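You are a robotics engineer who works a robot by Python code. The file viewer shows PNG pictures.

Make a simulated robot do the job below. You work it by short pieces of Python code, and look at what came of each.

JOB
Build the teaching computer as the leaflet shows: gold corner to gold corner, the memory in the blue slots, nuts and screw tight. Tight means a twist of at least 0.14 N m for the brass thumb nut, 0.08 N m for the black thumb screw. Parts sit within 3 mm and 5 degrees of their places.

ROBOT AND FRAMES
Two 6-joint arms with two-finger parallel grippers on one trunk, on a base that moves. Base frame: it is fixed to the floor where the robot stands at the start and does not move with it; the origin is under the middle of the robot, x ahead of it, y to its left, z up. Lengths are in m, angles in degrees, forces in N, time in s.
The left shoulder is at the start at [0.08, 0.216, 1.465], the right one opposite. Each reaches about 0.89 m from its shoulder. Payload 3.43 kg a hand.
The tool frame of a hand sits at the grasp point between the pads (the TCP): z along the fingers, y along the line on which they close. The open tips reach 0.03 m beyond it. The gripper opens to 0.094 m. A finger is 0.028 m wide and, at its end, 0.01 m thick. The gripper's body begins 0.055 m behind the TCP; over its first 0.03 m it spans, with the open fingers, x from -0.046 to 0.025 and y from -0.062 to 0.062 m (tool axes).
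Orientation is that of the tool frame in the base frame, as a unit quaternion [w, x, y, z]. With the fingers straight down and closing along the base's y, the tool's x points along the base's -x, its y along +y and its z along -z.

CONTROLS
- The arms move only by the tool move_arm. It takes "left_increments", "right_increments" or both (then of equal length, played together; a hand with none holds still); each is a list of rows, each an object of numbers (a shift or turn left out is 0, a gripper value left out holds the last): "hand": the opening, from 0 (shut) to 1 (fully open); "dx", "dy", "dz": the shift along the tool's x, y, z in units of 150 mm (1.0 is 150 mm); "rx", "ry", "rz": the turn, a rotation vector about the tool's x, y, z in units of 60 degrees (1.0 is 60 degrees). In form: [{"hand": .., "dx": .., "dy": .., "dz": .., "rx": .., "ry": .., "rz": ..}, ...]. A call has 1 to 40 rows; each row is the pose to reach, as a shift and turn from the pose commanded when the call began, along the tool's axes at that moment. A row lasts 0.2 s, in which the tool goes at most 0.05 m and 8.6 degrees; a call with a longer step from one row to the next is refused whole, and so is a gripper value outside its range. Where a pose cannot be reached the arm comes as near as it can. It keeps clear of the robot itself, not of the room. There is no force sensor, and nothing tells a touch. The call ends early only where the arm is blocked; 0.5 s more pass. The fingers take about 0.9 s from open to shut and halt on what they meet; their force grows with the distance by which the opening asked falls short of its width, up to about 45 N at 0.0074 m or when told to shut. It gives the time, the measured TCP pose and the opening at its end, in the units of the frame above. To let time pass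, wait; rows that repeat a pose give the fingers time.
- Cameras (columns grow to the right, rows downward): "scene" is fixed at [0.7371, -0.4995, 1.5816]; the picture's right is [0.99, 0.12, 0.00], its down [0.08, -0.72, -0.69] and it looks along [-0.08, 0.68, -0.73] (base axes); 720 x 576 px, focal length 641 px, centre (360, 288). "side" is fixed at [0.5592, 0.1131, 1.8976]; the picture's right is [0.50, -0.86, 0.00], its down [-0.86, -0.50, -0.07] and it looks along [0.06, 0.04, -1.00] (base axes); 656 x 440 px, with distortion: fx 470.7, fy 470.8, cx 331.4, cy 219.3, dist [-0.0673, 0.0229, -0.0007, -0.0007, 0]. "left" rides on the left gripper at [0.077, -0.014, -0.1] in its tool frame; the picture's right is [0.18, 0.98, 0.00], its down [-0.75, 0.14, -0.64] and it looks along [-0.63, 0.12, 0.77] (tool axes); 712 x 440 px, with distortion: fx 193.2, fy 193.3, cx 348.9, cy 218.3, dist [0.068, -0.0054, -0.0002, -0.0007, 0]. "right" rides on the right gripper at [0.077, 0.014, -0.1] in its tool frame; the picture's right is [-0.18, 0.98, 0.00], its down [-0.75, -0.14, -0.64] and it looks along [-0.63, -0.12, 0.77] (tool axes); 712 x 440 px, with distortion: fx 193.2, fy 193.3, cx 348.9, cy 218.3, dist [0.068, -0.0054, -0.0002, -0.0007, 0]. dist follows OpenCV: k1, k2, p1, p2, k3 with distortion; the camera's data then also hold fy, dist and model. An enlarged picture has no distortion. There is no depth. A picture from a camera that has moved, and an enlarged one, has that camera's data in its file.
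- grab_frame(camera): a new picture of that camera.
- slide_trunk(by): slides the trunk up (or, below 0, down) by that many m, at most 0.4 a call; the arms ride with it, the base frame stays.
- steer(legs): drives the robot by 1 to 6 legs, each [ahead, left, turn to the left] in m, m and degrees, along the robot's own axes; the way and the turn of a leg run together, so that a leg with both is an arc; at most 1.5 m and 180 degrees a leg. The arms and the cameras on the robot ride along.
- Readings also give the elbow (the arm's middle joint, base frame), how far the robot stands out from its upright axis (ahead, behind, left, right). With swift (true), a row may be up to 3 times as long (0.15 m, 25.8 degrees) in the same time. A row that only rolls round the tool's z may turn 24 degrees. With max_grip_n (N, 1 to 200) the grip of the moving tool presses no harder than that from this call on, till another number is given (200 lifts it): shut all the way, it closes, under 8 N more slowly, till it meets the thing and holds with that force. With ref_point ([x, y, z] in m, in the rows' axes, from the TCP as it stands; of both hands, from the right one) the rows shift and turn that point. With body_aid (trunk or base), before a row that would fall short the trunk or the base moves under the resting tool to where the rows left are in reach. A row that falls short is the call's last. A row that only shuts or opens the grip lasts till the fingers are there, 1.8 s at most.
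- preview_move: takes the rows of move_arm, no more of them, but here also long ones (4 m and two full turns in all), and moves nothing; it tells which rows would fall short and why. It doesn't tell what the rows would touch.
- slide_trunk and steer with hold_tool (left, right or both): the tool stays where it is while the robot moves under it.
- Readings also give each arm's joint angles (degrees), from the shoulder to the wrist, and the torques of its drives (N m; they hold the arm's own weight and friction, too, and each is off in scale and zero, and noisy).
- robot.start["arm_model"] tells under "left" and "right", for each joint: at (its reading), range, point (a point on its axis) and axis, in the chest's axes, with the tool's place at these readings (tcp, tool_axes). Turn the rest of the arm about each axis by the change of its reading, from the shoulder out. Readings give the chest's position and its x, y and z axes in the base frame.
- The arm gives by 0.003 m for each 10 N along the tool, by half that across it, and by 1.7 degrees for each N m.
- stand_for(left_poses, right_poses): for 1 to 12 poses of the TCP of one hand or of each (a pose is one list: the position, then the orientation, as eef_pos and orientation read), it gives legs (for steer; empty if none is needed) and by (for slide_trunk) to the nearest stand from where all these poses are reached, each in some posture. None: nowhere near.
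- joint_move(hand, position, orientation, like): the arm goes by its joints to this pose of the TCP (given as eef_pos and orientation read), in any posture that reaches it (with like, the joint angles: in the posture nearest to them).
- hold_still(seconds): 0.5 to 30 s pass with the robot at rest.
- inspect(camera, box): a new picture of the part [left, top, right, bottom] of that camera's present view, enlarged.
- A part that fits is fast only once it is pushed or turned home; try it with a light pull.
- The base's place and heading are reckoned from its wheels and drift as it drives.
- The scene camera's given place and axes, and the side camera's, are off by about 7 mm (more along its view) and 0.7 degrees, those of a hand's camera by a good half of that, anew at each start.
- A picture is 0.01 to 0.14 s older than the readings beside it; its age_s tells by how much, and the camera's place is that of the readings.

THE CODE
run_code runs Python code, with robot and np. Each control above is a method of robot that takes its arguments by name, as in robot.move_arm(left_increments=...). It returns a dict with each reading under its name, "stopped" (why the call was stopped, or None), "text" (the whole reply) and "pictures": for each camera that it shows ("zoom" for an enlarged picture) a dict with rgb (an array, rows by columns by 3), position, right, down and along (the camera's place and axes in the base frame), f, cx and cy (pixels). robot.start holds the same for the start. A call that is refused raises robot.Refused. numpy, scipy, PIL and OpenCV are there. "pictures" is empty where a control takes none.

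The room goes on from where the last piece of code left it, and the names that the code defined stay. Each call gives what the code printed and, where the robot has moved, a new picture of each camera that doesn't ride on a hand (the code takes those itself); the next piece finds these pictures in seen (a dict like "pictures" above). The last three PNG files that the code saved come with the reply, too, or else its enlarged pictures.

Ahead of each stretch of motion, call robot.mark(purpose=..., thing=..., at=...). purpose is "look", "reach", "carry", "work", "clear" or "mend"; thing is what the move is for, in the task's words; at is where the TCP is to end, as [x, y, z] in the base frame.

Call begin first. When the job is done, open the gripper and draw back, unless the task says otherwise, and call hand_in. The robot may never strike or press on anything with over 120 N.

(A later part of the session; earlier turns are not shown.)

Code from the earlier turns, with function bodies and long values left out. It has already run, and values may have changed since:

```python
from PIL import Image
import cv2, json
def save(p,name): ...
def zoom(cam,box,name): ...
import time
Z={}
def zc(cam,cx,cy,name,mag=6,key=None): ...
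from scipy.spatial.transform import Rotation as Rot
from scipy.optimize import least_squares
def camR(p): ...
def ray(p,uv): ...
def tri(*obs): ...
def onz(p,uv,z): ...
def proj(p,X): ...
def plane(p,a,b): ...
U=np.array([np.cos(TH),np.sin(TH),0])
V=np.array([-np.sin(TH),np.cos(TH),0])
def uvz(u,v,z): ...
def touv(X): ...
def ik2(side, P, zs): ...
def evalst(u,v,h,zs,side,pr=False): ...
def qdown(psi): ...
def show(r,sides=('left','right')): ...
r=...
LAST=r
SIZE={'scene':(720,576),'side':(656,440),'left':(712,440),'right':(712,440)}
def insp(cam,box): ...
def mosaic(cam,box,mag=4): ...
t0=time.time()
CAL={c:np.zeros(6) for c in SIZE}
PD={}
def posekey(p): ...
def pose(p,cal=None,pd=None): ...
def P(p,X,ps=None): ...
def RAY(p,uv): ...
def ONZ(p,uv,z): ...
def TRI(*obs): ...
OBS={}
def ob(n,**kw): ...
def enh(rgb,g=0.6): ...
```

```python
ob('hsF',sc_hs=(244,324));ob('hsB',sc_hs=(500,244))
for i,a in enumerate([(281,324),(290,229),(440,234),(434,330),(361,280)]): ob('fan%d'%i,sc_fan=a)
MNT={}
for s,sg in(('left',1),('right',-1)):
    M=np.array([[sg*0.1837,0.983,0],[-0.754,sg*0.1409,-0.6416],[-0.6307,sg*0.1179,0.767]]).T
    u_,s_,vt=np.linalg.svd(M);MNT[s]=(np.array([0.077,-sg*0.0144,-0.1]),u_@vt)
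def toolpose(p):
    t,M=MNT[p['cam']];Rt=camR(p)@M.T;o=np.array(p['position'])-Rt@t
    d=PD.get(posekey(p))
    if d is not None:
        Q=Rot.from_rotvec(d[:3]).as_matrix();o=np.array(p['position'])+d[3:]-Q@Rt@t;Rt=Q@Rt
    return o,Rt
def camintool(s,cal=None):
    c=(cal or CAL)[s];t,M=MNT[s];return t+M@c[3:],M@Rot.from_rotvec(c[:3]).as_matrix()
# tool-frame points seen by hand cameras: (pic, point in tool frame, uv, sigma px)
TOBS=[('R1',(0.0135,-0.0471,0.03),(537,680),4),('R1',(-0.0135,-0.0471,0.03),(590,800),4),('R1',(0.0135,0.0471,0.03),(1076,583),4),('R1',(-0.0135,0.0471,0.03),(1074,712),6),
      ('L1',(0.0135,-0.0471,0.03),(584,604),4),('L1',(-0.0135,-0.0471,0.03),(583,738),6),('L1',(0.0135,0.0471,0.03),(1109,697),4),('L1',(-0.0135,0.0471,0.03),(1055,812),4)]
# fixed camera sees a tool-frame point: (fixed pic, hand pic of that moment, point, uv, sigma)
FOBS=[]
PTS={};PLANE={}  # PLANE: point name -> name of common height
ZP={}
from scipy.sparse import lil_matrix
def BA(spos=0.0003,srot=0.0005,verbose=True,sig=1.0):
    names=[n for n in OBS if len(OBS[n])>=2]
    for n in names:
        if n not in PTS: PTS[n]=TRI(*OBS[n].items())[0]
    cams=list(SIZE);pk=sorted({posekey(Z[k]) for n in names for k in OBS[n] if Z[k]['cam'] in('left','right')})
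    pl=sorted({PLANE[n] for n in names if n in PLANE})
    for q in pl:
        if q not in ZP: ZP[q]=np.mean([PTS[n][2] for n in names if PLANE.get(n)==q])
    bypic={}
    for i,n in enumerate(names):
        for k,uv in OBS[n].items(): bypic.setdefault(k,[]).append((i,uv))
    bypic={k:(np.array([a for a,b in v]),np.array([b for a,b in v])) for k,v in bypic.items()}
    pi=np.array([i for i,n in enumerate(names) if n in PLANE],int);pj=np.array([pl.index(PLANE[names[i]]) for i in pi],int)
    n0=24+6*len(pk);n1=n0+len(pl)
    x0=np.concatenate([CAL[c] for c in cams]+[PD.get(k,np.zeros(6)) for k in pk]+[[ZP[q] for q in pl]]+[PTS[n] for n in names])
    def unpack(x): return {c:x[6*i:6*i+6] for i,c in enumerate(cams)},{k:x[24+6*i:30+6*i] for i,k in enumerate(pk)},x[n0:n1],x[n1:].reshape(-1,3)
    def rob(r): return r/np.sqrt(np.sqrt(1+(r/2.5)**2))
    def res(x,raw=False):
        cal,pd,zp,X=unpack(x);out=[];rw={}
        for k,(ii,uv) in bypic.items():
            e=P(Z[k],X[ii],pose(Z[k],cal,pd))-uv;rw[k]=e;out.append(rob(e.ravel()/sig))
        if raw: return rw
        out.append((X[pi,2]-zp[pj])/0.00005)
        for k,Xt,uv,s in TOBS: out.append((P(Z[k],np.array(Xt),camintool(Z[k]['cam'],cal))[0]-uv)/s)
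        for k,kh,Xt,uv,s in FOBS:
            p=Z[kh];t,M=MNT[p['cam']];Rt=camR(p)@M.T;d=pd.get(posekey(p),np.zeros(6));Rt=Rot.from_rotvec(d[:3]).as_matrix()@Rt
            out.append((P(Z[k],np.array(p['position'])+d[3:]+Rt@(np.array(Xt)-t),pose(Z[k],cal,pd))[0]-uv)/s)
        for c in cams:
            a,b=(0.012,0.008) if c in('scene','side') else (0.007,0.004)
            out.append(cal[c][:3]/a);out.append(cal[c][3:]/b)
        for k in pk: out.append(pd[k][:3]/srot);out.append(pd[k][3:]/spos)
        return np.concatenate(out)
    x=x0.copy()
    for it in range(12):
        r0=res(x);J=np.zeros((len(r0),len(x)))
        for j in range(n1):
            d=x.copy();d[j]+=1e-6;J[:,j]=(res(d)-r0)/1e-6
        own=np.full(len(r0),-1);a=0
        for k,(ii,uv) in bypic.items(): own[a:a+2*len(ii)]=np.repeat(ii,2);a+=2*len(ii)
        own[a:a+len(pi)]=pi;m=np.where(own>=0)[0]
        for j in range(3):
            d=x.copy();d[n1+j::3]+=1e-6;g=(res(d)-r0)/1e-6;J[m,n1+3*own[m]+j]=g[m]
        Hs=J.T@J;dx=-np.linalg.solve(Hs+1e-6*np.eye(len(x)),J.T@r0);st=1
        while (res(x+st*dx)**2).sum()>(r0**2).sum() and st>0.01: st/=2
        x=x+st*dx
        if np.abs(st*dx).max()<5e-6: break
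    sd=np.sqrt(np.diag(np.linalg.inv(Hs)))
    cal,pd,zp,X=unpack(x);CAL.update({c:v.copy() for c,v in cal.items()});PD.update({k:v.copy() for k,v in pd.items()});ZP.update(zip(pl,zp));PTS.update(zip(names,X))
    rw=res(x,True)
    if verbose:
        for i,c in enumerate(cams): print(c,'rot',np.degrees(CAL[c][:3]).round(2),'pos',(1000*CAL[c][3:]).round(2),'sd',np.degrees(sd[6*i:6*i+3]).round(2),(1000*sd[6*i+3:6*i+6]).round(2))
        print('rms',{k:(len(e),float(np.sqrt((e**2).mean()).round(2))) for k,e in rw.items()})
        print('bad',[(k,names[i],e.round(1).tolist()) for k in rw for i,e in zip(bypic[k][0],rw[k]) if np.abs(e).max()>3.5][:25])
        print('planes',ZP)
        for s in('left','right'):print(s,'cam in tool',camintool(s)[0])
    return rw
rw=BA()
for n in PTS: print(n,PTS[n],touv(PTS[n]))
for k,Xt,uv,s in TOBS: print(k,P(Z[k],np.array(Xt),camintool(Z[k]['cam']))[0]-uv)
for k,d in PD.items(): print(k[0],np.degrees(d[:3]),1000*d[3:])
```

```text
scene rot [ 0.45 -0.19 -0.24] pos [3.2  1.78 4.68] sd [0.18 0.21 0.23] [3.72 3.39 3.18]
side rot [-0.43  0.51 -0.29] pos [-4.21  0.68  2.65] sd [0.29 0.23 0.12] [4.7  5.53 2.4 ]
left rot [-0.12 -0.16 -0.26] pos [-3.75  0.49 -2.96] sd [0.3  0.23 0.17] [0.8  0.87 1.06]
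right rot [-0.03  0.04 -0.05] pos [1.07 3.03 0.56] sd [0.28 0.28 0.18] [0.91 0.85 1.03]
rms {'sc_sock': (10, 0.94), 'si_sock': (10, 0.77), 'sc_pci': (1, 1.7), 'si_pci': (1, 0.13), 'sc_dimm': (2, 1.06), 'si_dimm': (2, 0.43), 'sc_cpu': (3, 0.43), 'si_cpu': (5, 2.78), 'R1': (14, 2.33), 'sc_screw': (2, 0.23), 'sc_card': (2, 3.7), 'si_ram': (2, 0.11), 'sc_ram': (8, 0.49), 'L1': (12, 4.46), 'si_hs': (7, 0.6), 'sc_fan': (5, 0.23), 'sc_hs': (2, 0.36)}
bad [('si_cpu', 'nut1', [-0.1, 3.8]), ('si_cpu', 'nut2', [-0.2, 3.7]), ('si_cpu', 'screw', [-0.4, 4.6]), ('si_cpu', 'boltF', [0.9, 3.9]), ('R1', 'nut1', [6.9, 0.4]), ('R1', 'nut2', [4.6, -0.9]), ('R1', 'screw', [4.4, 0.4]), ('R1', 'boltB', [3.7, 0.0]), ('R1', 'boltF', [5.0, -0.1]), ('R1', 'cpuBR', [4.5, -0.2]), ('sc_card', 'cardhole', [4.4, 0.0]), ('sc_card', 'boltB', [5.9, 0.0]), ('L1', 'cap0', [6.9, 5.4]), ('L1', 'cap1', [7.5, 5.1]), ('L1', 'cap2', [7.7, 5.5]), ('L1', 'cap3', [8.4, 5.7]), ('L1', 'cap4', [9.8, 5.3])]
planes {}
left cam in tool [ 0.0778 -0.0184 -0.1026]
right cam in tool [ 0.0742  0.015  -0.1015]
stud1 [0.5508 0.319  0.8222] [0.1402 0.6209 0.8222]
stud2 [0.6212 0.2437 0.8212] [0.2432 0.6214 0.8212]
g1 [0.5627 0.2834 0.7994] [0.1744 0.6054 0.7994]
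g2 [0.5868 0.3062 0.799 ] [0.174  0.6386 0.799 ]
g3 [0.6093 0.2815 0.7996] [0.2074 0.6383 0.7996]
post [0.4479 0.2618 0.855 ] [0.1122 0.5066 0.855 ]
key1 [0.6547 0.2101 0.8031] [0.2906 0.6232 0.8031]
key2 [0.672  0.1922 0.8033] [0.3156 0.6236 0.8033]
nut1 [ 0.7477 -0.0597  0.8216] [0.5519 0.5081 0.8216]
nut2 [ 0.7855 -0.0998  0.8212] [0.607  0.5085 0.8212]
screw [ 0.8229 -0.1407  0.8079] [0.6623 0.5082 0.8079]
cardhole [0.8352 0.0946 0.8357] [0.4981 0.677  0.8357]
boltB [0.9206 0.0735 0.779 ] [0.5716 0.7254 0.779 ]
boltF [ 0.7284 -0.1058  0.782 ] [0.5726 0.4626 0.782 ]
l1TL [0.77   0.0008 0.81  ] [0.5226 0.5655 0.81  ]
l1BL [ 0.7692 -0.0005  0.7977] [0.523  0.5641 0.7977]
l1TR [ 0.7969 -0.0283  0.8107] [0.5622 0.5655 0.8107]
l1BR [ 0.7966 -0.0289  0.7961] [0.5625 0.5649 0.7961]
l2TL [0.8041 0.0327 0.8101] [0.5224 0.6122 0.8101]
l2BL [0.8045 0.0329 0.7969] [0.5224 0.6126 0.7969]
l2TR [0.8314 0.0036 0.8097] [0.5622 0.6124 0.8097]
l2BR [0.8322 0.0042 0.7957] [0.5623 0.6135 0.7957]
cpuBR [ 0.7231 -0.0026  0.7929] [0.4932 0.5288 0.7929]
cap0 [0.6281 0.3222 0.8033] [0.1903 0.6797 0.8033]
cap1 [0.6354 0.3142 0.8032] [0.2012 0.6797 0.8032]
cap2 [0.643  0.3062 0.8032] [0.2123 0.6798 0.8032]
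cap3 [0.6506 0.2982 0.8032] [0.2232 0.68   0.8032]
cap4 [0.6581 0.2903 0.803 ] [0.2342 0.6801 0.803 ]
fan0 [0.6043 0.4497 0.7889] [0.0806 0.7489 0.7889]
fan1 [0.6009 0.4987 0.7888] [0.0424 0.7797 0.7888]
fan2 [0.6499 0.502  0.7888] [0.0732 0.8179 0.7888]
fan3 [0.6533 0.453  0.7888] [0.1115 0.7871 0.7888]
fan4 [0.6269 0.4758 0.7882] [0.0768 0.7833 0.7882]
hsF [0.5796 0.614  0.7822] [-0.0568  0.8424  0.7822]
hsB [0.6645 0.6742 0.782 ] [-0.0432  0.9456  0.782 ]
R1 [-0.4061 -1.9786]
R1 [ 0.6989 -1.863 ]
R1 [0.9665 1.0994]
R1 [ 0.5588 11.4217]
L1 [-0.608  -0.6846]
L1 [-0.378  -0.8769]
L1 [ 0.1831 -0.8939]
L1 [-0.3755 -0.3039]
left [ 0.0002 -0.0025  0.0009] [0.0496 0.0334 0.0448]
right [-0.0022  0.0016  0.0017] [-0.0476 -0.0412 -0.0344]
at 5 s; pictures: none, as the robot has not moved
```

```python
TOBS=[t for t in TOBS if t[2]!=(1074,712)]
BA(sig=6,verbose=False);BA(sig=3,verbose=False);rw=BA(sig=1.2)
for n in PTS: print(n,PTS[n],touv(PTS[n]))
for k,Xt,uv,s in TOBS: print(k,P(Z[k],np.array(Xt),camintool(Z[k]['cam']))[0]-uv)
for k,d in PD.items(): print(k[0],np.degrees(d[:3]),1000*d[3:])
```

```text
scene rot [ 0.37 -0.09 -0.28] pos [0.88 0.53 1.93] sd [0.18 0.2  0.22] [3.55 3.4  2.91]
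side rot [-0.43  0.22 -0.16] pos [2.   2.33 0.02] sd [0.28 0.23 0.12] [4.61 5.21 2.35]
left rot [-0.08  0.01 -0.22] pos [-4.24  0.44 -2.42] sd [0.31 0.23 0.17] [0.81 0.9  1.07]
right rot [-0.02  0.03 -0.12] pos [1.17 2.86 0.31] sd [0.28 0.26 0.19] [0.88 0.86 1.08]
rms {'sc_sock': (10, 0.26), 'si_sock': (10, 0.37), 'sc_pci': (1, 0.1), 'si_pci': (1, 0.14), 'sc_dimm': (2, 0.51), 'si_dimm': (2, 0.8), 'sc_cpu': (3, 0.42), 'si_cpu': (5, 0.44), 'R1': (14, 0.44), 'sc_screw': (2, 0.17), 'sc_card': (2, 0.11), 'si_ram': (2, 0.14), 'sc_ram': (8, 0.43), 'L1': (12, 0.21), 'si_hs': (7, 0.21), 'sc_fan': (5, 0.27), 'sc_hs': (2, 0.29)}
bad []
planes {}
left cam in tool [ 0.0774 -0.0188 -0.1021]
right cam in tool [ 0.0744  0.0151 -0.1016]
stud1 [0.5499 0.3181 0.8226] [0.1402 0.6196 0.8226]
stud2 [0.6205 0.2425 0.8222] [0.2437 0.62   0.8222]
g1 [0.5617 0.2825 0.7999] [0.1744 0.604  0.7999]
g2 [0.5859 0.3053 0.7995] [0.1741 0.6373 0.7995]
g3 [0.6084 0.2805 0.8002] [0.2076 0.637  0.8002]
post [0.4467 0.2609 0.8555] [0.112  0.505  0.8555]
key1 [0.654  0.2088 0.8041] [0.2911 0.6217 0.8041]
key2 [0.671  0.1907 0.8044] [0.316  0.6219 0.8044]
nut1 [ 0.7474 -0.061   0.8226] [0.5526 0.5069 0.8226]
nut2 [ 0.7852 -0.101   0.8217] [0.6076 0.5075 0.8217]
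screw [ 0.8227 -0.1419  0.8083] [0.663  0.5072 0.8083]
cardhole [0.8338 0.0925 0.8378] [0.4986 0.6746 0.8378]
boltB [0.919  0.0716 0.7807] [0.5719 0.723  0.7807]
boltF [ 0.7281 -0.1069  0.7822] [0.5731 0.4616 0.7822]
l1TL [0.7698 0.0008 0.809 ] [0.5225 0.5653 0.809 ]
l1BL [ 0.7691 -0.0005  0.7966] [0.5229 0.5639 0.7966]
l1TR [ 0.7968 -0.0284  0.8098] [0.5622 0.5653 0.8098]
l1BR [ 0.7966 -0.0291  0.7951] [0.5625 0.5647 0.7951]
l2TL [0.8041 0.0328 0.809 ] [0.5223 0.6123 0.809 ]
l2BL [0.8045 0.0331 0.7957] [0.5223 0.6128 0.7957]
l2TR [0.8315 0.0036 0.8087] [0.5623 0.6126 0.8087]
l2BR [0.8324 0.0043 0.7946] [0.5624 0.6137 0.7946]
cpuBR [ 0.7228 -0.0037  0.7935] [0.4938 0.5278 0.7935]
cap0 [0.6277 0.3214 0.8039] [0.1907 0.6789 0.8039]
cap1 [0.6351 0.3133 0.8037] [0.2016 0.6789 0.8037]
cap2 [0.6427 0.3053 0.8038] [0.2126 0.679  0.8038]
cap3 [0.6502 0.2973 0.8038] [0.2236 0.679  0.8038]
cap4 [0.6578 0.2892 0.8038] [0.2347 0.6791 0.8038]
fan0 [0.604  0.4498 0.7887] [0.0804 0.7488 0.7887]
fan1 [0.6007 0.4989 0.7884] [0.0421 0.7797 0.7884]
fan2 [0.6498 0.5022 0.7885] [0.073  0.818  0.7885]
fan3 [0.6531 0.4531 0.7886] [0.1113 0.7871 0.7886]
fan4 [0.6267 0.476  0.7879] [0.0766 0.7833 0.7879]
hsF [0.5792 0.6154 0.781 ] [-0.058   0.8431  0.781 ]
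hsB [0.6645 0.6758 0.7809] [-0.0444  0.9468  0.7809]
R1 [-0.1611 -0.8274]
R1 [ 0.7258 -0.9808]
R1 [0.2679 3.0928]
L1 [-1.3573 -0.7518]
L1 [-1.2917 -0.3362]
L1 [ 1.0414 -0.5936]
L1 [0.133  0.2848]
left [ 0.0004 -0.0015  0.0012] [0.0462 0.0205 0.006 ]
right [-0.0013  0.0011  0.0012] [-0.0439 -0.0177 -0.0032]
at 5 s; pictures: none, as the robot has not moved
```

```python
def crop(p,x0,y0,x1,y1,s=3,g=0.6):
    q={k:v for k,v in p.items() if k!='rgb'}
    M=np.array([[s,0,-s*x0],[0,s,-s*y0]],float)
    q['rgb']=enh(cv2.warpAffine(p['rgb'],M,(int((x1-x0)*s),int((y1-y0)*s)),flags=cv2.INTER_CUBIC),g)
    q['f']=p['f']*s;q['cx']=(p['cx']-x0)*s;q['cy']=(p['cy']-y0)*s;return q
def around(p,X,half,out=600,g=0.6,asp=1.0):
    c=P(p,X)[0];o,R=pose(p);d=(np.array(X)-o)@R[:,2];h=half*p['f']/d
    return crop(p,c[0]-h*asp,c[1]-h,c[0]+h*asp,c[1]+h,out/(2*h),g)
def sheet(ps,name,cols=None):
    ims=[p['rgb'] if isinstance(p,dict) else p for p in ps];cols=cols or len(ims)
    h=max(i.shape[0] for i in ims);w=max(i.shape[1] for i in ims);rows=-(-len(ims)//cols)
    S=np.zeros((h*rows,w*cols,3),np.uint8)
    for k,i in enumerate(ims): S[(k//cols)*h:(k//cols)*h+i.shape[0],(k%cols)*w:(k%cols)*w+i.shape[1]]=i
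    Image.fromarray(S).save(name)
A=crop(Z['sc_sock'],215,200,465,400,3.2,0.45);B=crop(Z['si_sock'],195,150,375,315,3.88,0.45)
sheet([A,B],'a.png')
C=crop(Z['sc_cpu'],85,40,335,250,3.2,0.6)
Z['R1b']=mosaic('right',[280,0,420,70],6)
sheet([C,Z['R1b']],'b.png')
```

```text
at 5 s; pictures: a.png, b.png
```

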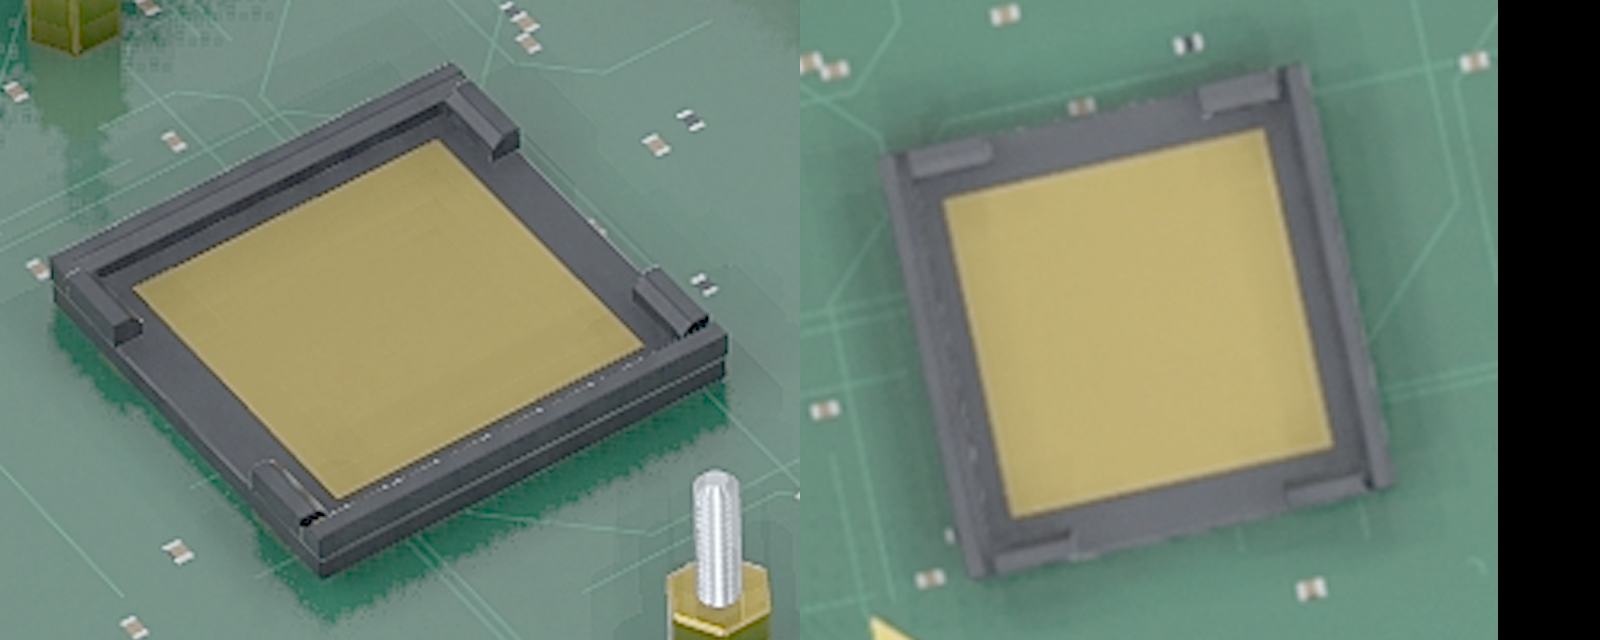

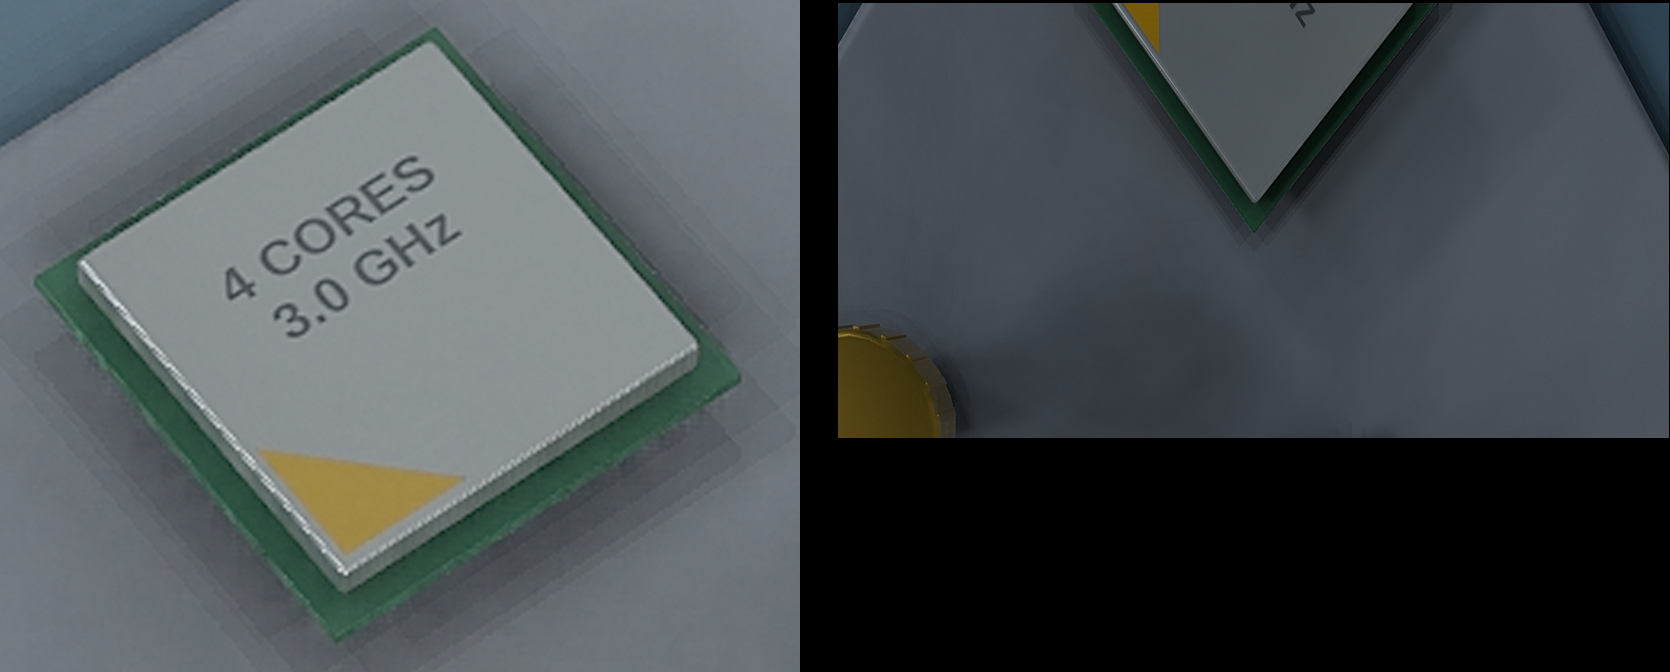

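```python
R0m=np.diag([-1.,1,-1])
def Rpsi(psi): return Rot.from_euler('z',psi,degrees=True).as_matrix()@R0m
def yaw_tilt(R):
    Q=R@R0m.T;psi=np.degrees(np.arctan2(Q[1,0]-Q[0,1],Q[0,0]+Q[1,1]))
    t=np.degrees(Rot.from_matrix(R@Rpsi(psi).T).as_rotvec());return psi,t[:2]
def actual(s):
    p=robot.grab_frame(camera=s)['pictures'][s];t,M=MNT[s];Rt=camR(p)@M.T;return np.array(p['position'])-Rt@t,Rt
CMD={}
for s in('left','right'):
    o,R=actual(s);psi,t=yaw_tilt(R);print(s,o,psi,t);CMD[s]=dict(p=o,psi=10.03,w=0.094,t=np.zeros(2))
def Rof(c): return Rot.from_rotvec(np.radians([c['t'][0],c['t'][1],0])).as_matrix()@Rpsi(c['psi'])
def vec(c): return np.r_[c['p'],c['psi'],c['w'],c['t']]
def unvec(v): return dict(p=np.array(v[:3]),psi=float(v[3]),w=float(v[4]),t=np.array(v[5:7]))
def plan(s,wps,acc=0.33):
    cur=dict(CMD[s]);K=[vec(cur)];vs=[];rs=[]
    for w in wps:
        cur=dict(cur);cur.update({k:w[k] for k in('p','psi','w','t') if k in w});K.append(vec(cur));vs.append(w.get('v',0.045));rs.append(w.get('r',0.02))
    K=np.array(K);D=[K[0]];Vv=[vs[0]];n=len(wps);Ls=np.linalg.norm(np.diff(K[:,:3],axis=0),axis=1)+1e-9
    a=K[0]
    for i in range(n):
        b=K[i+1]
        if i<n-1 and rs[i]>0:
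            f1=min(rs[i]/Ls[i],0.5 if i>0 else 0.9);f2=min(rs[i]/Ls[i+1],0.5 if i<n-2 else 0.9);e=b+(K[i]-b)*f1;g=b+(K[i+2]-b)*f2
        else: e=g=b
        for t in np.linspace(0,1,201)[1:]: D.append(a+(e-a)*t);Vv.append(vs[i])
        if i<n-1 and rs[i]>0:
            for t in np.linspace(0,1,101)[1:]: D.append((1-t)**2*e+2*t*(1-t)*b+t*t*g);Vv.append(vs[i]+(vs[i+1]-vs[i])*t)
        a=g
    D=np.array(D);Vv=np.array(Vv);d=np.diff(D,axis=0);dl=np.linalg.norm(d[:,:3],axis=1);da=np.linalg.norm(d[:,[3,5,6]],axis=1)
    ds=np.maximum.reduce([dl/0.045,da/8.0,np.abs(d[:,4])/0.03])+1e-9
    vm=np.minimum(1,ds/np.maximum(dl/Vv[1:],1e-12));v=np.r_[0.04,np.minimum(vm,np.r_[vm[1:],0.04])]
    for i in range(len(ds)): v[i+1]=min(v[i+1],np.sqrt(v[i]**2+2*acc*ds[i]))
    for i in range(len(ds)-1,-1,-1): v[i]=min(v[i],np.sqrt(v[i+1]**2+2*acc*ds[i]))
    Tt=np.r_[0,np.cumsum(2*ds/(v[1:]+v[:-1]))];N=max(1,int(np.ceil(Tt[-1]-0.02)));ts=np.linspace(0,Tt[-1],N+1)[1:]
    return [unvec([np.interp(t,Tt,D[:,j]) for j in range(7)]) for t in ts]
def rows_of(s,seq):
    c0=CMD[s];R=Rof(c0);out=[]
    for c in seq:
        d=R.T@(c['p']-c0['p'])/0.15;rv=np.degrees(Rot.from_matrix(R.T@Rof(c)).as_rotvec())
        dp=-(c['psi']-c0['psi'])
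        if abs(dp)>170: rv=np.array([0,0,dp])
        rv=rv/60
        out.append(dict(hand=float(np.clip(c['w']/0.0942,0,1)),dx=float(d[0]),dy=float(d[1]),dz=float(d[2]),rx=float(rv[0]),ry=float(rv[1]),rz=float(rv[2])))
    return out
ERR={};LOG=[]
def report(s,r=None):
    r=r or LAST;o,R=actual(s);psi,t=yaw_tilt(R);c=CMD[s];dpsi=(psi-c['psi']+180)%360-180
    ERR[s]=dict(p=o-c['p'],psi=dpsi,t=t-c['t'])
    print(f"{s} at {o} uv {touv(o)[:2]} psi {psi:.2f} tilt {t.round(2)} | err mm {(1000*(o-c['p'])).round(2)} dpsi {dpsi:.2f} | read-pic {(1000*(np.array(r[s+'_eef_pos'])-o)).round(1)} w {r[s+'_grip_width']} \n   q {r[s+'_joint angles']} tau {r[s+'_joint torques']} chestz {r['chest position'][2]}")
    LOG.append((s,dict(c),o,psi,t,r[s+'_joint angles'],r[s+'_joint torques'],r[s+'_eef_pos'],r[s+'_grip_width']))
def play(seqs,quiet=False,**kw):
    global LAST
    n=max(len(q) for q in seqs.values());seqs={s:q+[q[-1]]*(n-len(q)) for s,q in seqs.items()}
    for a in range(0,n,40):
        r=robot.move_arm(**{s+'_increments':rows_of(s,q[a:a+40]) for s,q in seqs.items()},**kw);LAST=r
        for s,q in seqs.items(): CMD[s]=q[a:a+40][-1]
        if r['stopped']: print('STOPPED',r['stopped']);print(r['text']);break
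    if not quiet:
        print('t',r['time_s'],'rows',n)
        for s in seqs: report(s,r)
    return r
def go(left=None,right=None,quiet=False,**kw):
    return play({s:plan(s,w) for s,w in(('left',left),('right',right)) if w},quiet,**kw)
def prev(s,wps):
    q=plan(s,wps);r=robot.preview_move(**{s+'_increments':rows_of(s,q[:40])});print(len(q),r['text'])
zl=0.7935
cs=np.array([ONZ(C,uv,zl) for uv in[(83,262),(429,42),(697,345),(346,568)]]);cpu=cs.mean(0);print('cpu',cpu,touv(cpu),[touv(c) for c in cs])
hs=(PTS['hsF']+PTS['hsB'])/2;d=PTS['hsB']-PTS['hsF'];hs_ang=np.degrees(np.arctan2(d[1],d[0]));print(hs,hs_ang,np.linalg.norm(d))
WR=[dict(p=np.r_[cpu[:2],0.875],psi=42.8,w=0.05)];WL=[dict(p=np.r_[hs[:2],0.90],psi=hs_ang,w=0.085)]
prev('right',WR);prev('left',WL)
```

```text
left [0.679  0.4314 0.9373] 10.10943910959344 [-0.013  -0.0139]
right [ 0.8078 -0.0066  0.9375] 10.075335142369566 [-0.1061 -0.0385]
cpu [ 0.6997 -0.0028  0.7935] [0.4774 0.5115 0.7935] [array([0.4614, 0.4951, 0.7935]), array([0.461 , 0.5275, 0.7935]), array([0.4937, 0.5277, 0.7935]), array([0.4936, 0.4955, 0.7935])]
[0.6218 0.6456 0.7809] 35.28577677359224 0.10454527946001442
7 every row is in reach
8 every row is in reach
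at 5 s; pictures: scene, side
```

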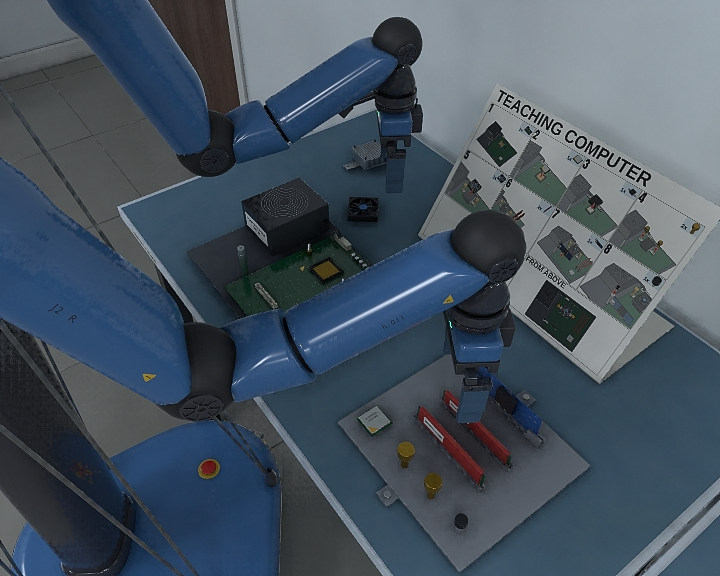

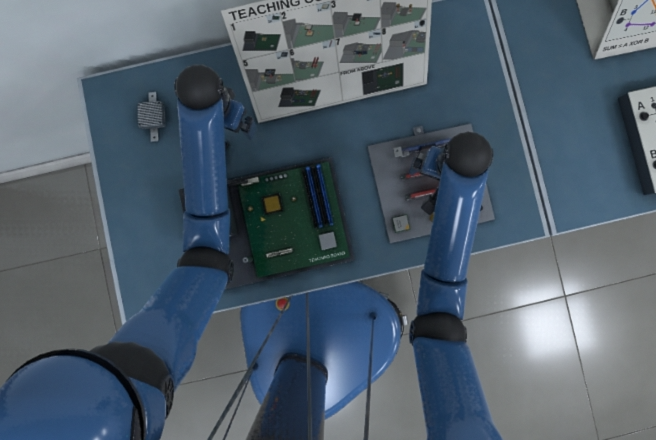

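```python
robot.mark(purpose='reach',thing='processor',at=[float(cpu[0]),float(cpu[1]),0.875])
r=go(left=WL,right=WR)
Z['R2']=mosaic('right',[170,0,560,240],4);Z['L2']=mosaic('left',[230,30,520,240],4)
sheet([Z['R2']],'a.png');sheet([Z['L2']],'b.png')
```

```text
t 7.3 rows 8
left at [0.623  0.6461 0.8994] uv [-0.0508  0.8961] psi 35.23 tilt [-0.1   0.18] | err mm [ 1.12  0.48 -0.57] dpsi -0.05 | read-pic [-0.9 -0.   0.8] w 0.086 
   q [42.5, 28.5, 0.0, 72.0, -0.1, -100.8, -17.3] tau [0.01, 16.52, 0.2, 8.75, 0.06, 0.04, -0.16] chestz 1.3841
right at [ 0.6986 -0.0032  0.8746] uv [0.477  0.5104] psi 42.70 tilt [-0.24  0.19] | err mm [-1.05 -0.39 -0.4 ] dpsi -0.10 | read-pic [-0.2  1.  -0.6] w 0.055 
   q [-21.2, 3.4, 0.0, 103.0, -0.1, -106.7, -11.6] tau [-0.35, 10.94, 0.7, 6.95, 0.22, 0.11, -0.13] chestz 1.3841
at 7 s; pictures: scene, side, a.png, b.png
```

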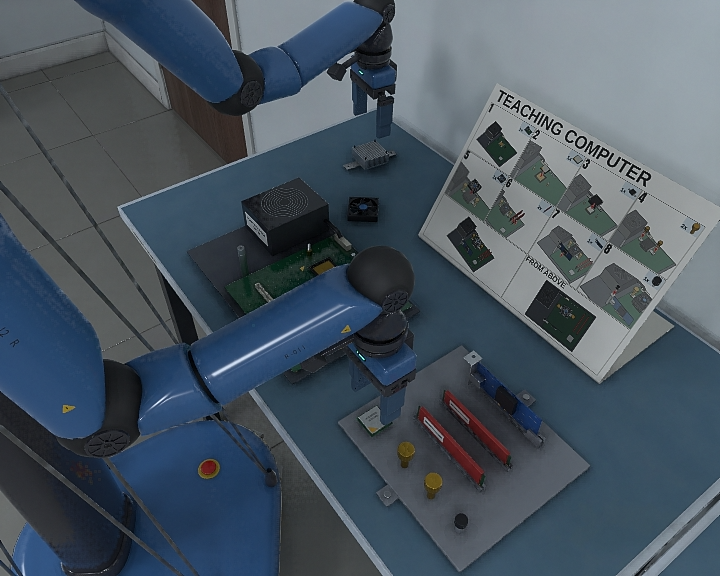

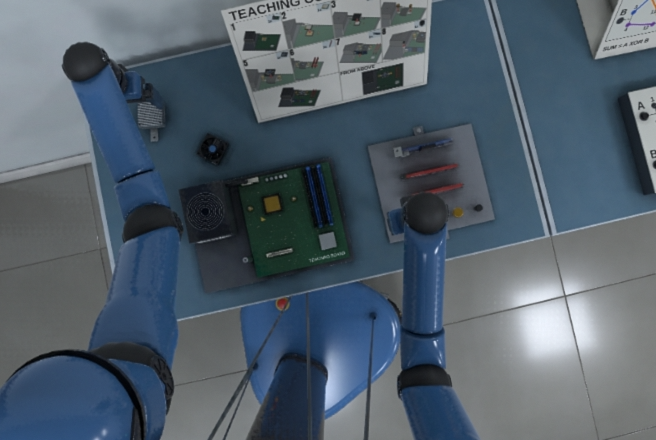

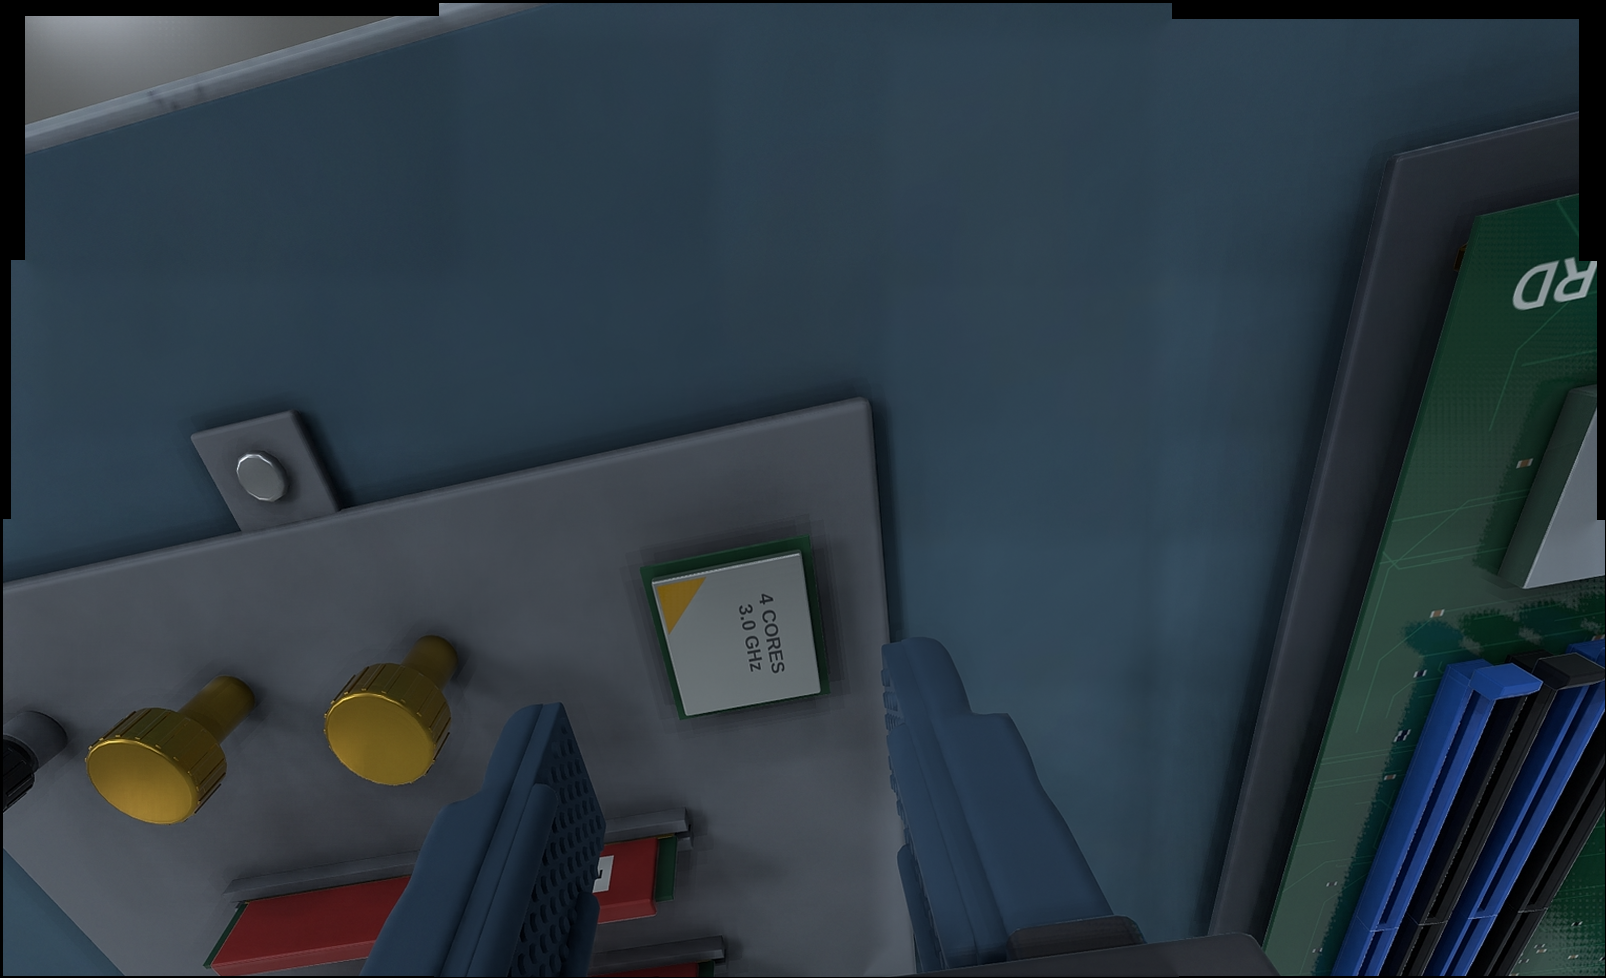

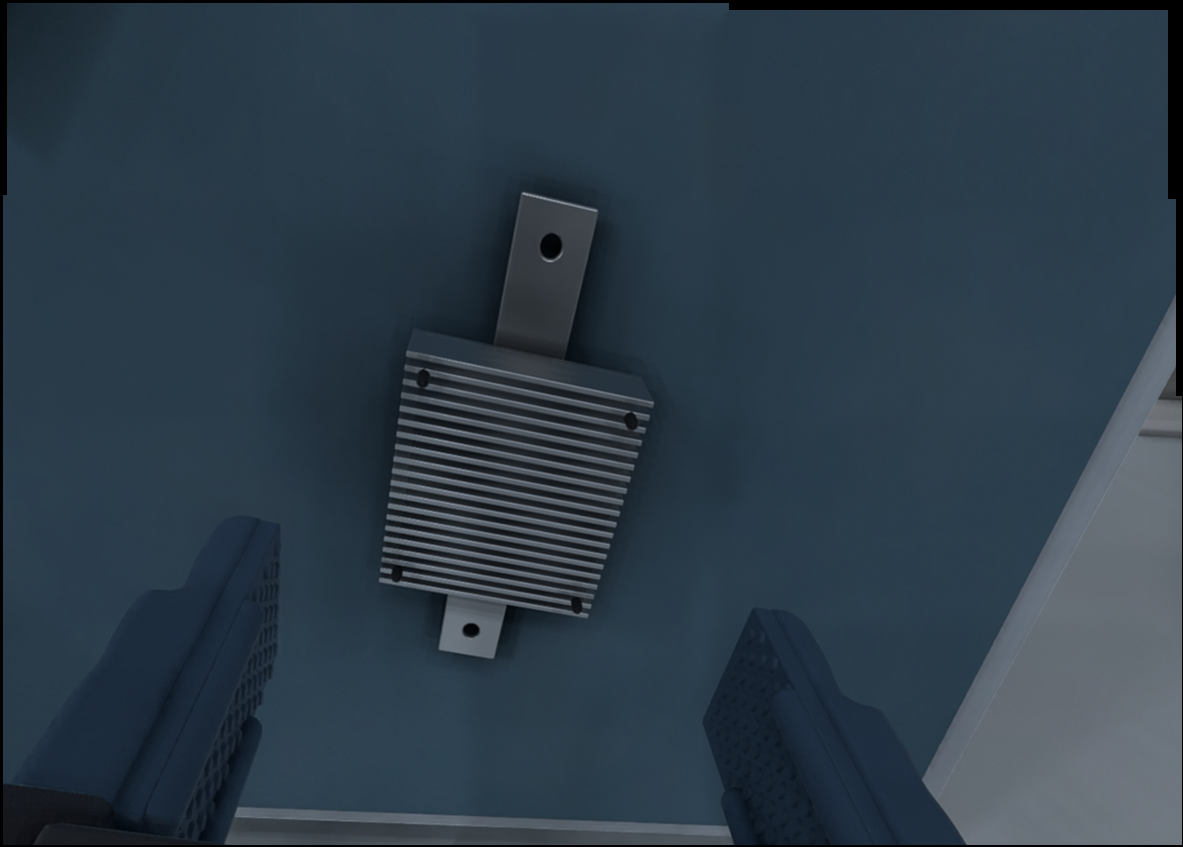

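```python
def ortho(p,X,hu,hv=None,res=0.0001,gray=False,ax=None):
    hv=hv or hu;nu=int(round(hu/res));nv=int(round(hv/res));a,b=ax or (U,V)
    uu,vv=np.meshgrid(np.arange(-nu,nu+1)*res,-np.arange(-nv,nv+1)*res)
    W=np.array(X)+uu[...,None]*a+vv[...,None]*b
    o,R=pose(p)
    if ((np.array(X)-o)@R[:,2])<0.02: return None
    m=P(p,W.reshape(-1,3)).reshape(uu.shape+(2,)).astype(np.float32)
    im=cv2.remap(p['rgb'],m[...,0],m[...,1],cv2.INTER_CUBIC)
    if gray:
        if (im.max(2)<3).mean()>0.02: return None
        return np.sqrt(im.astype(np.float32).mean(2))
    return im
def match(pa,Xa,pb,Xb=None,half=0.003,srch=0.002,res=0.0001):
    Xb=Xa if Xb is None else Xb
    A=ortho(pa,Xa,half,res=res,gray=True);B=ortho(pb,Xb,half+srch,res=res,gray=True)
    if A is None or B is None: return None,0
    f=lambda I:cv2.GaussianBlur(I,(0,0),0.00025/res)-cv2.GaussianBlur(I,(0,0),0.0015/res)
    S=cv2.matchTemplate(f(B),f(A),cv2.TM_CCOEFF_NORMED);j,i=np.unravel_index(S.argmax(),S.shape)
    if min(i,j)<1 or i>S.shape[1]-2 or j>S.shape[0]-2: return None,0
    di=0.5*(S[j,i-1]-S[j,i+1])/(S[j,i-1]-2*S[j,i]+S[j,i+1]);dj=0.5*(S[j-1,i]-S[j+1,i])/(S[j-1,i]-2*S[j,i]+S[j+1,i])
    c=(S.shape[0]-1)/2;return np.array(Xb)+(i+di-c)*res*U-(j+dj-c)*res*V,float(S.max())
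def auto(key,names,thr=0.75,half=0.003,srch=0.002,ref=None,verbose=True):
    got=[]
    for n in names:
        best=None
        for k in OBS[n]:
            if k==key or (ref and not k.startswith(ref)): continue
            Xa=ONZ(Z[k],OBS[n][k],PTS[n][2]);Xm,sc=match(Z[k],Xa,Z[key],PTS[n],half,srch)
            if sc>thr and (best is None or sc>best[1]): best=(Xm,sc)
            if n.startswith('smd'): break
        if best: OBS[n][key]=P(Z[key],best[0])[0];got.append((n,best[1],1000*(touv(best[0])-touv(PTS[n]))[:2]))
    if verbose and got: print(key,len(got),'mean shift mm',np.mean([g[2] for g in got],0).round(2),'sd',np.std([g[2] for g in got],0).round(2),[g[0] for g in got if not g[0].startswith('smd')])
    return got
def draw(p,pts=(),lines=(),col=(255,0,255)):
    im=np.ascontiguousarray(p['rgb']).copy()
    for L in lines:
        q=P(p,np.array(L));cv2.polylines(im,[np.round(q*16).astype(np.int32)],False,col,1,cv2.LINE_AA,4)
    for X in pts:
        x,y=P(p,X)[0]
        for a,b in(((-8,0),(-2,0)),((2,0),(8,0)),((0,-8),(0,-2)),((0,2),(0,8))): cv2.line(im,(int((x+a[0])*16),int((y+a[1])*16)),(int((x+b[0])*16),int((y+b[1])*16)),col,1,cv2.LINE_AA,4)
    q=dict(p);q['rgb']=im;return q
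# SMD features on the board, found in the overhead pictures
zb_=0.7968;cnt=0
for k in('si_sock','si_pci','si_dimm','si_chip'):
    im=Z[k]['rgb'].astype(np.float32);R_=im[...,0];g=cv2.GaussianBlur(R_,(0,0),2.2)-cv2.GaussianBlur(R_,(0,0),7)
    bg=cv2.medianBlur(Z[k]['rgb'],21).astype(float);green=(bg[...,1]>bg[...,0]*1.5)&(bg[...,1]>bg[...,2]*1.15)
    green=cv2.erode(green.astype(np.uint8),np.ones((17,17)))>0
    ys,xs=np.where((g==cv2.dilate(g,np.ones((9,9))))&(g>6)&green)
    for x,y in zip(xs,ys):
        if min(x,y,655-x,439-y)<12: continue
        X=ONZ(Z[k],(x,y),zb_)
        if all(np.linalg.norm(X-PTS[n])>0.005 for n in PTS if n.startswith('smd')):
            n='smd%d'%cnt;cnt+=1;PTS[n]=X;OBS[n]={k:np.array([x,y],float)};PLANE[n]='board'
SMD=[n for n in OBS if n.startswith('smd')];print(cnt)
for k in('sc_sock','sc_dimm','sc_pci','sc_chip','L1','R2'): auto(k,SMD,srch=0.003)
# processor lid patches
for i,(a,b) in enumerate([(0.010,-0.010),(-0.006,-0.006),(-0.006,0.006),(0.0,0.0)]):
    n='lid%d'%i;PTS[n]=cpu+a*U+b*V;OBS[n]={'R2':P(Z['R2'],PTS[n])[0]};PLANE[n]='lid'
for k in('sc_cpu','si_cpu'): auto(k,['lid%d'%i for i in range(4)],half=0.005,srch=0.003,thr=0.6,ref='R2')
ob('boltF',R2=(261,477));ob('nut1',R2=(380,738));ob('nut2',R2=(143,779));ob('cpuBR',R2=(685,715));ob('hsF',L2=(551,247));ob('hsB',L2=(471,630))
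BA(sig=4,verbose=False);rw=BA()
for k,d in PD.items(): print(k[0],np.degrees(d[:3]),1000*d[3:])
o,R=camintool('right')
def ontool(p,uv,axis,val):
    o,R=camintool(p['cam']);d=R@np.array([(uv[0]-p['cx'])/p['f'],(uv[1]-p['cy'])/p['f'],1]);return o+d*(val-o[axis])/d[axis]
print([ontool(Z['R2'],uv,2,0.03) for uv in[(559,704),(606,826),(882,645)]])
print([ontool(Z['L2'],uv,2,0.03) for uv in[(280,525),(755,608),(702,722)]])
```

```text
83
sc_sock 55 mean shift mm [-0.08 -0.18] sd [0.04 0.06] []
sc_dimm 29 mean shift mm [-0.05 -0.1 ] sd [0.03 0.08] []
sc_pci 48 mean shift mm [-0.13 -0.18] sd [0.03 0.07] []
sc_chip 33 mean shift mm [-0.13 -0.11] sd [0.04 0.08] []
L1 8 mean shift mm [-0.07  0.07] sd [0.02 0.02] []
R2 6 mean shift mm [-2.5   1.34] sd [0.24 0.17] []
sc_cpu 4 mean shift mm [ 0.67 -0.86] sd [0.1  0.12] ['lid0', 'lid1', 'lid2', 'lid3']
si_cpu 4 mean shift mm [ 0.65 -0.87] sd [0.17 0.13] ['lid0', 'lid1', 'lid2', 'lid3']
scene rot [ 0.48  0.02 -0.19] pos [-1.03  1.84  2.6 ] sd [0.07 0.07 0.06] [1.27 1.36 1.31]
side rot [-0.42  0.06 -0.02] pos [ 4.6   2.43 -0.73] sd [0.19 0.16 0.06] [3.23 3.64 1.43]
left rot [-0.22 -0.04 -0.08] pos [-3.96  0.49 -3.27] sd [0.23 0.11 0.09] [0.51 0.73 0.9 ]
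right rot [ 0.05 -0.04  0.06] pos [1.15 2.52 0.78] sd [0.16 0.12 0.08] [0.52 0.61 0.85]
rms {'sc_sock': (65, 0.11), 'si_sock': (64, 0.18), 'sc_pci': (49, 0.05), 'si_pci': (26, 0.1), 'sc_dimm': (31, 0.15), 'si_dimm': (4, 0.69), 'sc_cpu': (7, 0.31), 'si_cpu': (9, 0.34), 'R1': (14, 0.84), 'R2': (14, 0.52), 'sc_screw': (2, 0.2), 'sc_card': (2, 0.28), 'si_ram': (2, 0.07), 'sc_ram': (8, 0.44), 'L1': (20, 0.26), 'si_hs': (7, 0.35), 'sc_fan': (5, 0.25), 'sc_hs': (2, 0.37), 'L2': (2, 0.41), 'sc_chip': (33, 0.07), 'si_chip': (1, 0.05)}
bad []
planes {'board': np.float64(0.7972699397139841), 'lid': np.float64(0.7940287522326451)}
left cam in tool [ 0.078  -0.0186 -0.1028]
right cam in tool [ 0.0744  0.0151 -0.101 ]
left [ 0.008  -0.0156  0.0006] [0.4198 0.2465 0.1662]
right [0.0049 0.0025 0.0024] [-0.2446  0.0824  0.2651]
left [-0.0065  0.0088  0.0011] [-0.2538 -0.1839 -0.0265]
right [-0.0081  0.0003 -0.0038] [ 0.0855 -0.1354 -0.4004]
[array([ 0.0139, -0.0283,  0.03  ]), array([-0.0127, -0.0277,  0.03  ]), array([0.0142, 0.0277, 0.03  ])]
[array([ 0.0132, -0.0429,  0.03  ]), array([0.0131, 0.0437, 0.03  ]), array([-0.014 ,  0.0434,  0.03  ])]
at 7 s; pictures: none, as the robot has not moved
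```

```python
def look(cam,X,mag=6,cal=True):
    p=robot.grab_frame(camera=cam)['pictures'][cam];p['cam']=cam;o,R=pose(p)
    q=dict(p);q.update(position=o,right=R[:,0],down=R[:,1],along=R[:,2]);c=proj(q,np.array(X))[0]
    W,H=SIZE[cam];w=W/mag/2;h=H/mag/2
    return insp(cam,[c[0]-w,c[1]-h,c[0]+w,c[1]+h])
def rect(c,hu,hv,z,ang=0):
    a=np.radians(ang);e1=np.cos(a)*U+np.sin(a)*V;e2=-np.sin(a)*U+np.cos(a)*V
    return [np.r_[c[:2],z]+i*hu*e1+j*hv*e2 for i,j in((-1,-1),(1,-1),(1,1),(-1,1),(-1,-1))]
Z['R2c']=look('right',cpu)
D=around(Z['R2c'],cpu,0.026,800);C=crop(Z['sc_cpu'],85,40,335,250,3.2,0.6)
sheet([D,C],'a.png')
```

```text
at 7 s; pictures: a.png
```

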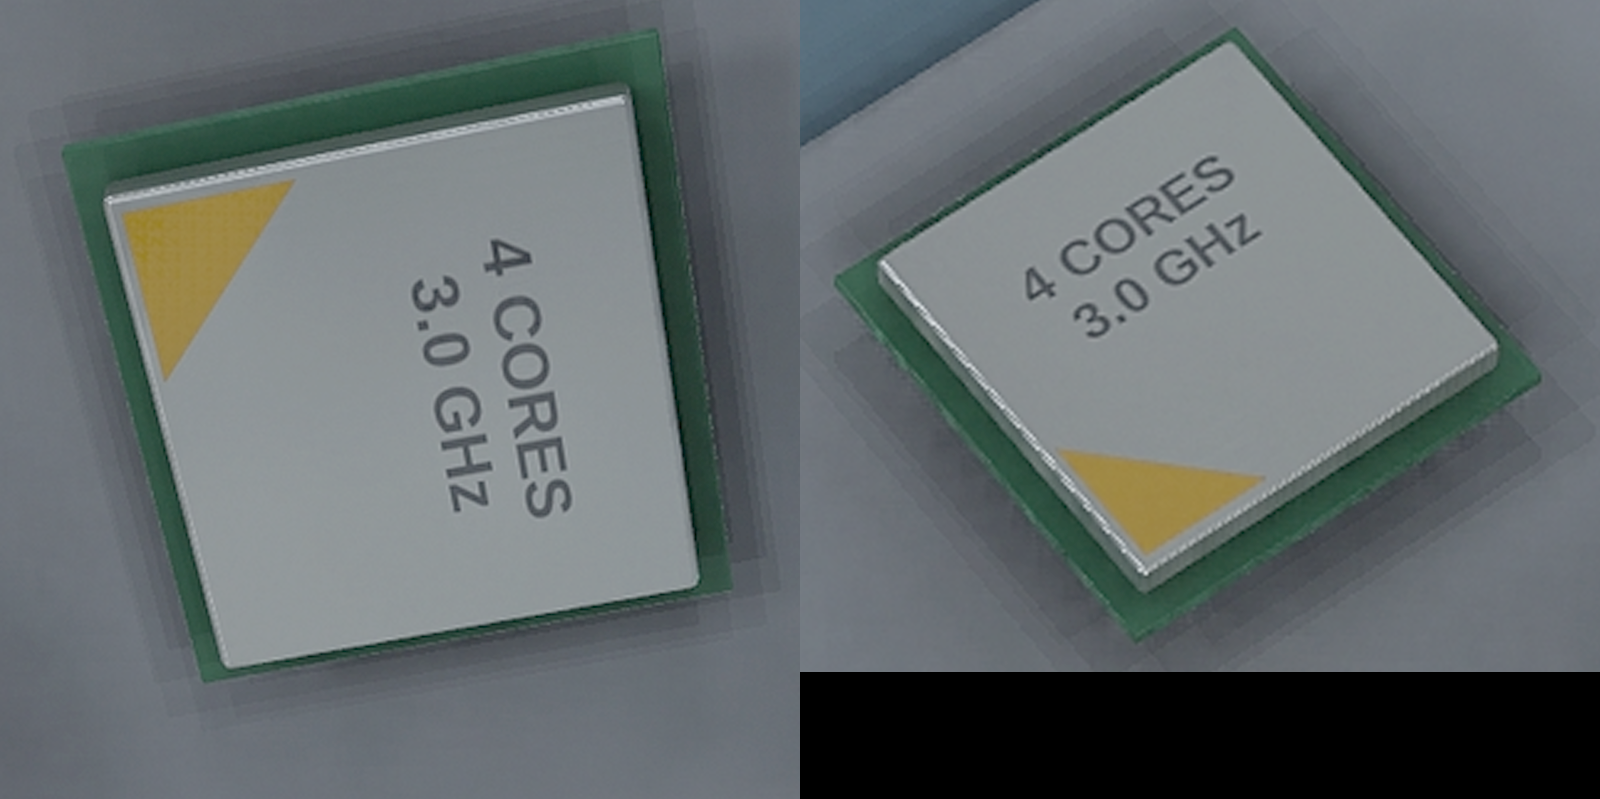

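```python
def corner(x,i,j,h,z):
    a=np.radians(x[2]);e1=np.cos(a)*U+np.sin(a)*V;e2=-np.sin(a)*U+np.cos(a)*V
    return uvz(x[0],x[1],z)+i*h*e1+j*h*e2
obsC=[(D,'pt',1,-1,(62,154)),(D,'pt',-1,-1,(660,39)),(D,'pt',-1,1,(733,590)),(D,'pt',1,1,(203,683)),(D,'pb',1,-1,(65,145)),(D,'pb',-1,-1,(657,29)),
(D,'lt',1,-1,(103,204)),(D,'lt',-1,-1,(633,96)),(D,'lt',-1,1,(700,586)),(D,'lt',1,1,(223,669)),(D,'lb',1,-1,(106,184)),(D,'lb',-1,-1,(630,82)),
(C,'pt',-1,-1,(35,275)),(C,'pt',-1,1,(436,27)),(C,'pt',1,1,(742,372)),(C,'pt',1,-1,(339,634)),(C,'pb',1,-1,(338,643)),
(C,'lt',-1,-1,(77,261)),(C,'lt',-1,1,(431,39)),(C,'lt',1,1,(700,344)),(C,'lt',1,-1,(346,571)),(C,'lb',1,-1,(344,594))]
def fC(x): return np.concatenate([P(p,corner(x,i,j,x[3] if k[0]=='p' else x[4],{'pt':x[5],'lb':x[5],'pb':x[6],'lt':x[7]}[k]))[0]-uv for p,k,i,j,uv in obsC])
s=least_squares(fC,[.477,.511,0,.019,.016,.791,.79,.794],x_scale=[1,1,100,1,1,1,1,1]);xc=s.x;print(xc.round(5),np.abs(s.fun).max(),s.fun.std())
A=crop(Z['sc_sock'],215,200,465,400,3.2,0.45);B=crop(Z['si_sock'],195,150,375,315,3.88,0.45)
obsS=[(A,'g',-1,-1,(132,289)),(A,'g',-1,1,(438,138)),(A,'g',1,1,(645,346)),(A,'g',1,-1,(337,500)),(B,'g',-1,1,(143,201)),(B,'g',1,1,(465,127)),(B,'g',1,-1,(534,445)),(B,'g',-1,-1,(213,520)),
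(A,'t',-1,-1,(51,262)),(A,'t',-1,1,(453,62)),(A,'t',1,1,(727,335)),(A,'t',1,-1,(321,540)),(A,'f',1,-1,(322,561)),(A,'f',1,1,(726,357)),(A,'f',-1,-1,(53,282)),(A,'b',1,-1,(323,578)),(A,'b',1,1,(725,374))]
def fS(x): return np.concatenate([P(p,corner(x,i,j,x[3] if k=='g' else x[4],{'g':x[5],'f':x[5],'t':x[6],'b':x[7]}[k]))[0]-uv for p,k,i,j,uv in obsS])
s=least_squares(fS,[.19,.62,0,.017,.022,.8,.803,.797],x_scale=[1,1,100,1,1,1,1,1]);xs=s.x;print(xs.round(5),np.abs(s.fun).max(),s.fun.std())
for n in('stud1','stud2','key1','key2','post','nut1','nut2','screw','hsF','hsB'):print(n,touv(PTS[n]))
print([1000*(touv(ONZ(A,uv,xs[6]))[:2]-xs[:2]) for uv in[(516,132),(128,318),(652,266),(264,460),(143,328)]], 1000*(touv(ONZ(A,(445,108),xs[5]))[:2]-xs[:2]))
```

```text
[0.4765 0.5117 0.1297 0.0187 0.0165 0.7906 0.7892 0.7935] 5.546455739322937 2.0038594415918665
[0.1904 0.6213 0.2098 0.0167 0.0219 0.8002 0.8028 0.7979] 2.5638026715720343 1.0821484662551437
stud1 [0.1397 0.6204 0.8231]
stud2 [0.2433 0.6205 0.8227]
key1 [0.2907 0.6221 0.8045]
key2 [0.3156 0.6222 0.8049]
post [0.1114 0.5058 0.8559]
nut1 [0.5519 0.5067 0.8227]
nut2 [0.607  0.5068 0.8224]
screw [0.6622 0.5067 0.8083]
hsF [-0.0589  0.8452  0.7809]
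hsB [-0.0445  0.9484  0.7817]
[array([-11.0804,  21.5782]), array([-11.4498, -20.3791]), array([10.6139, 21.6504]), array([ 10.7638, -20.4167]), array([ -9.5838, -19.9867])] [-19.8204  19.5644]
at 7 s; pictures: none, as the robot has not moved
```

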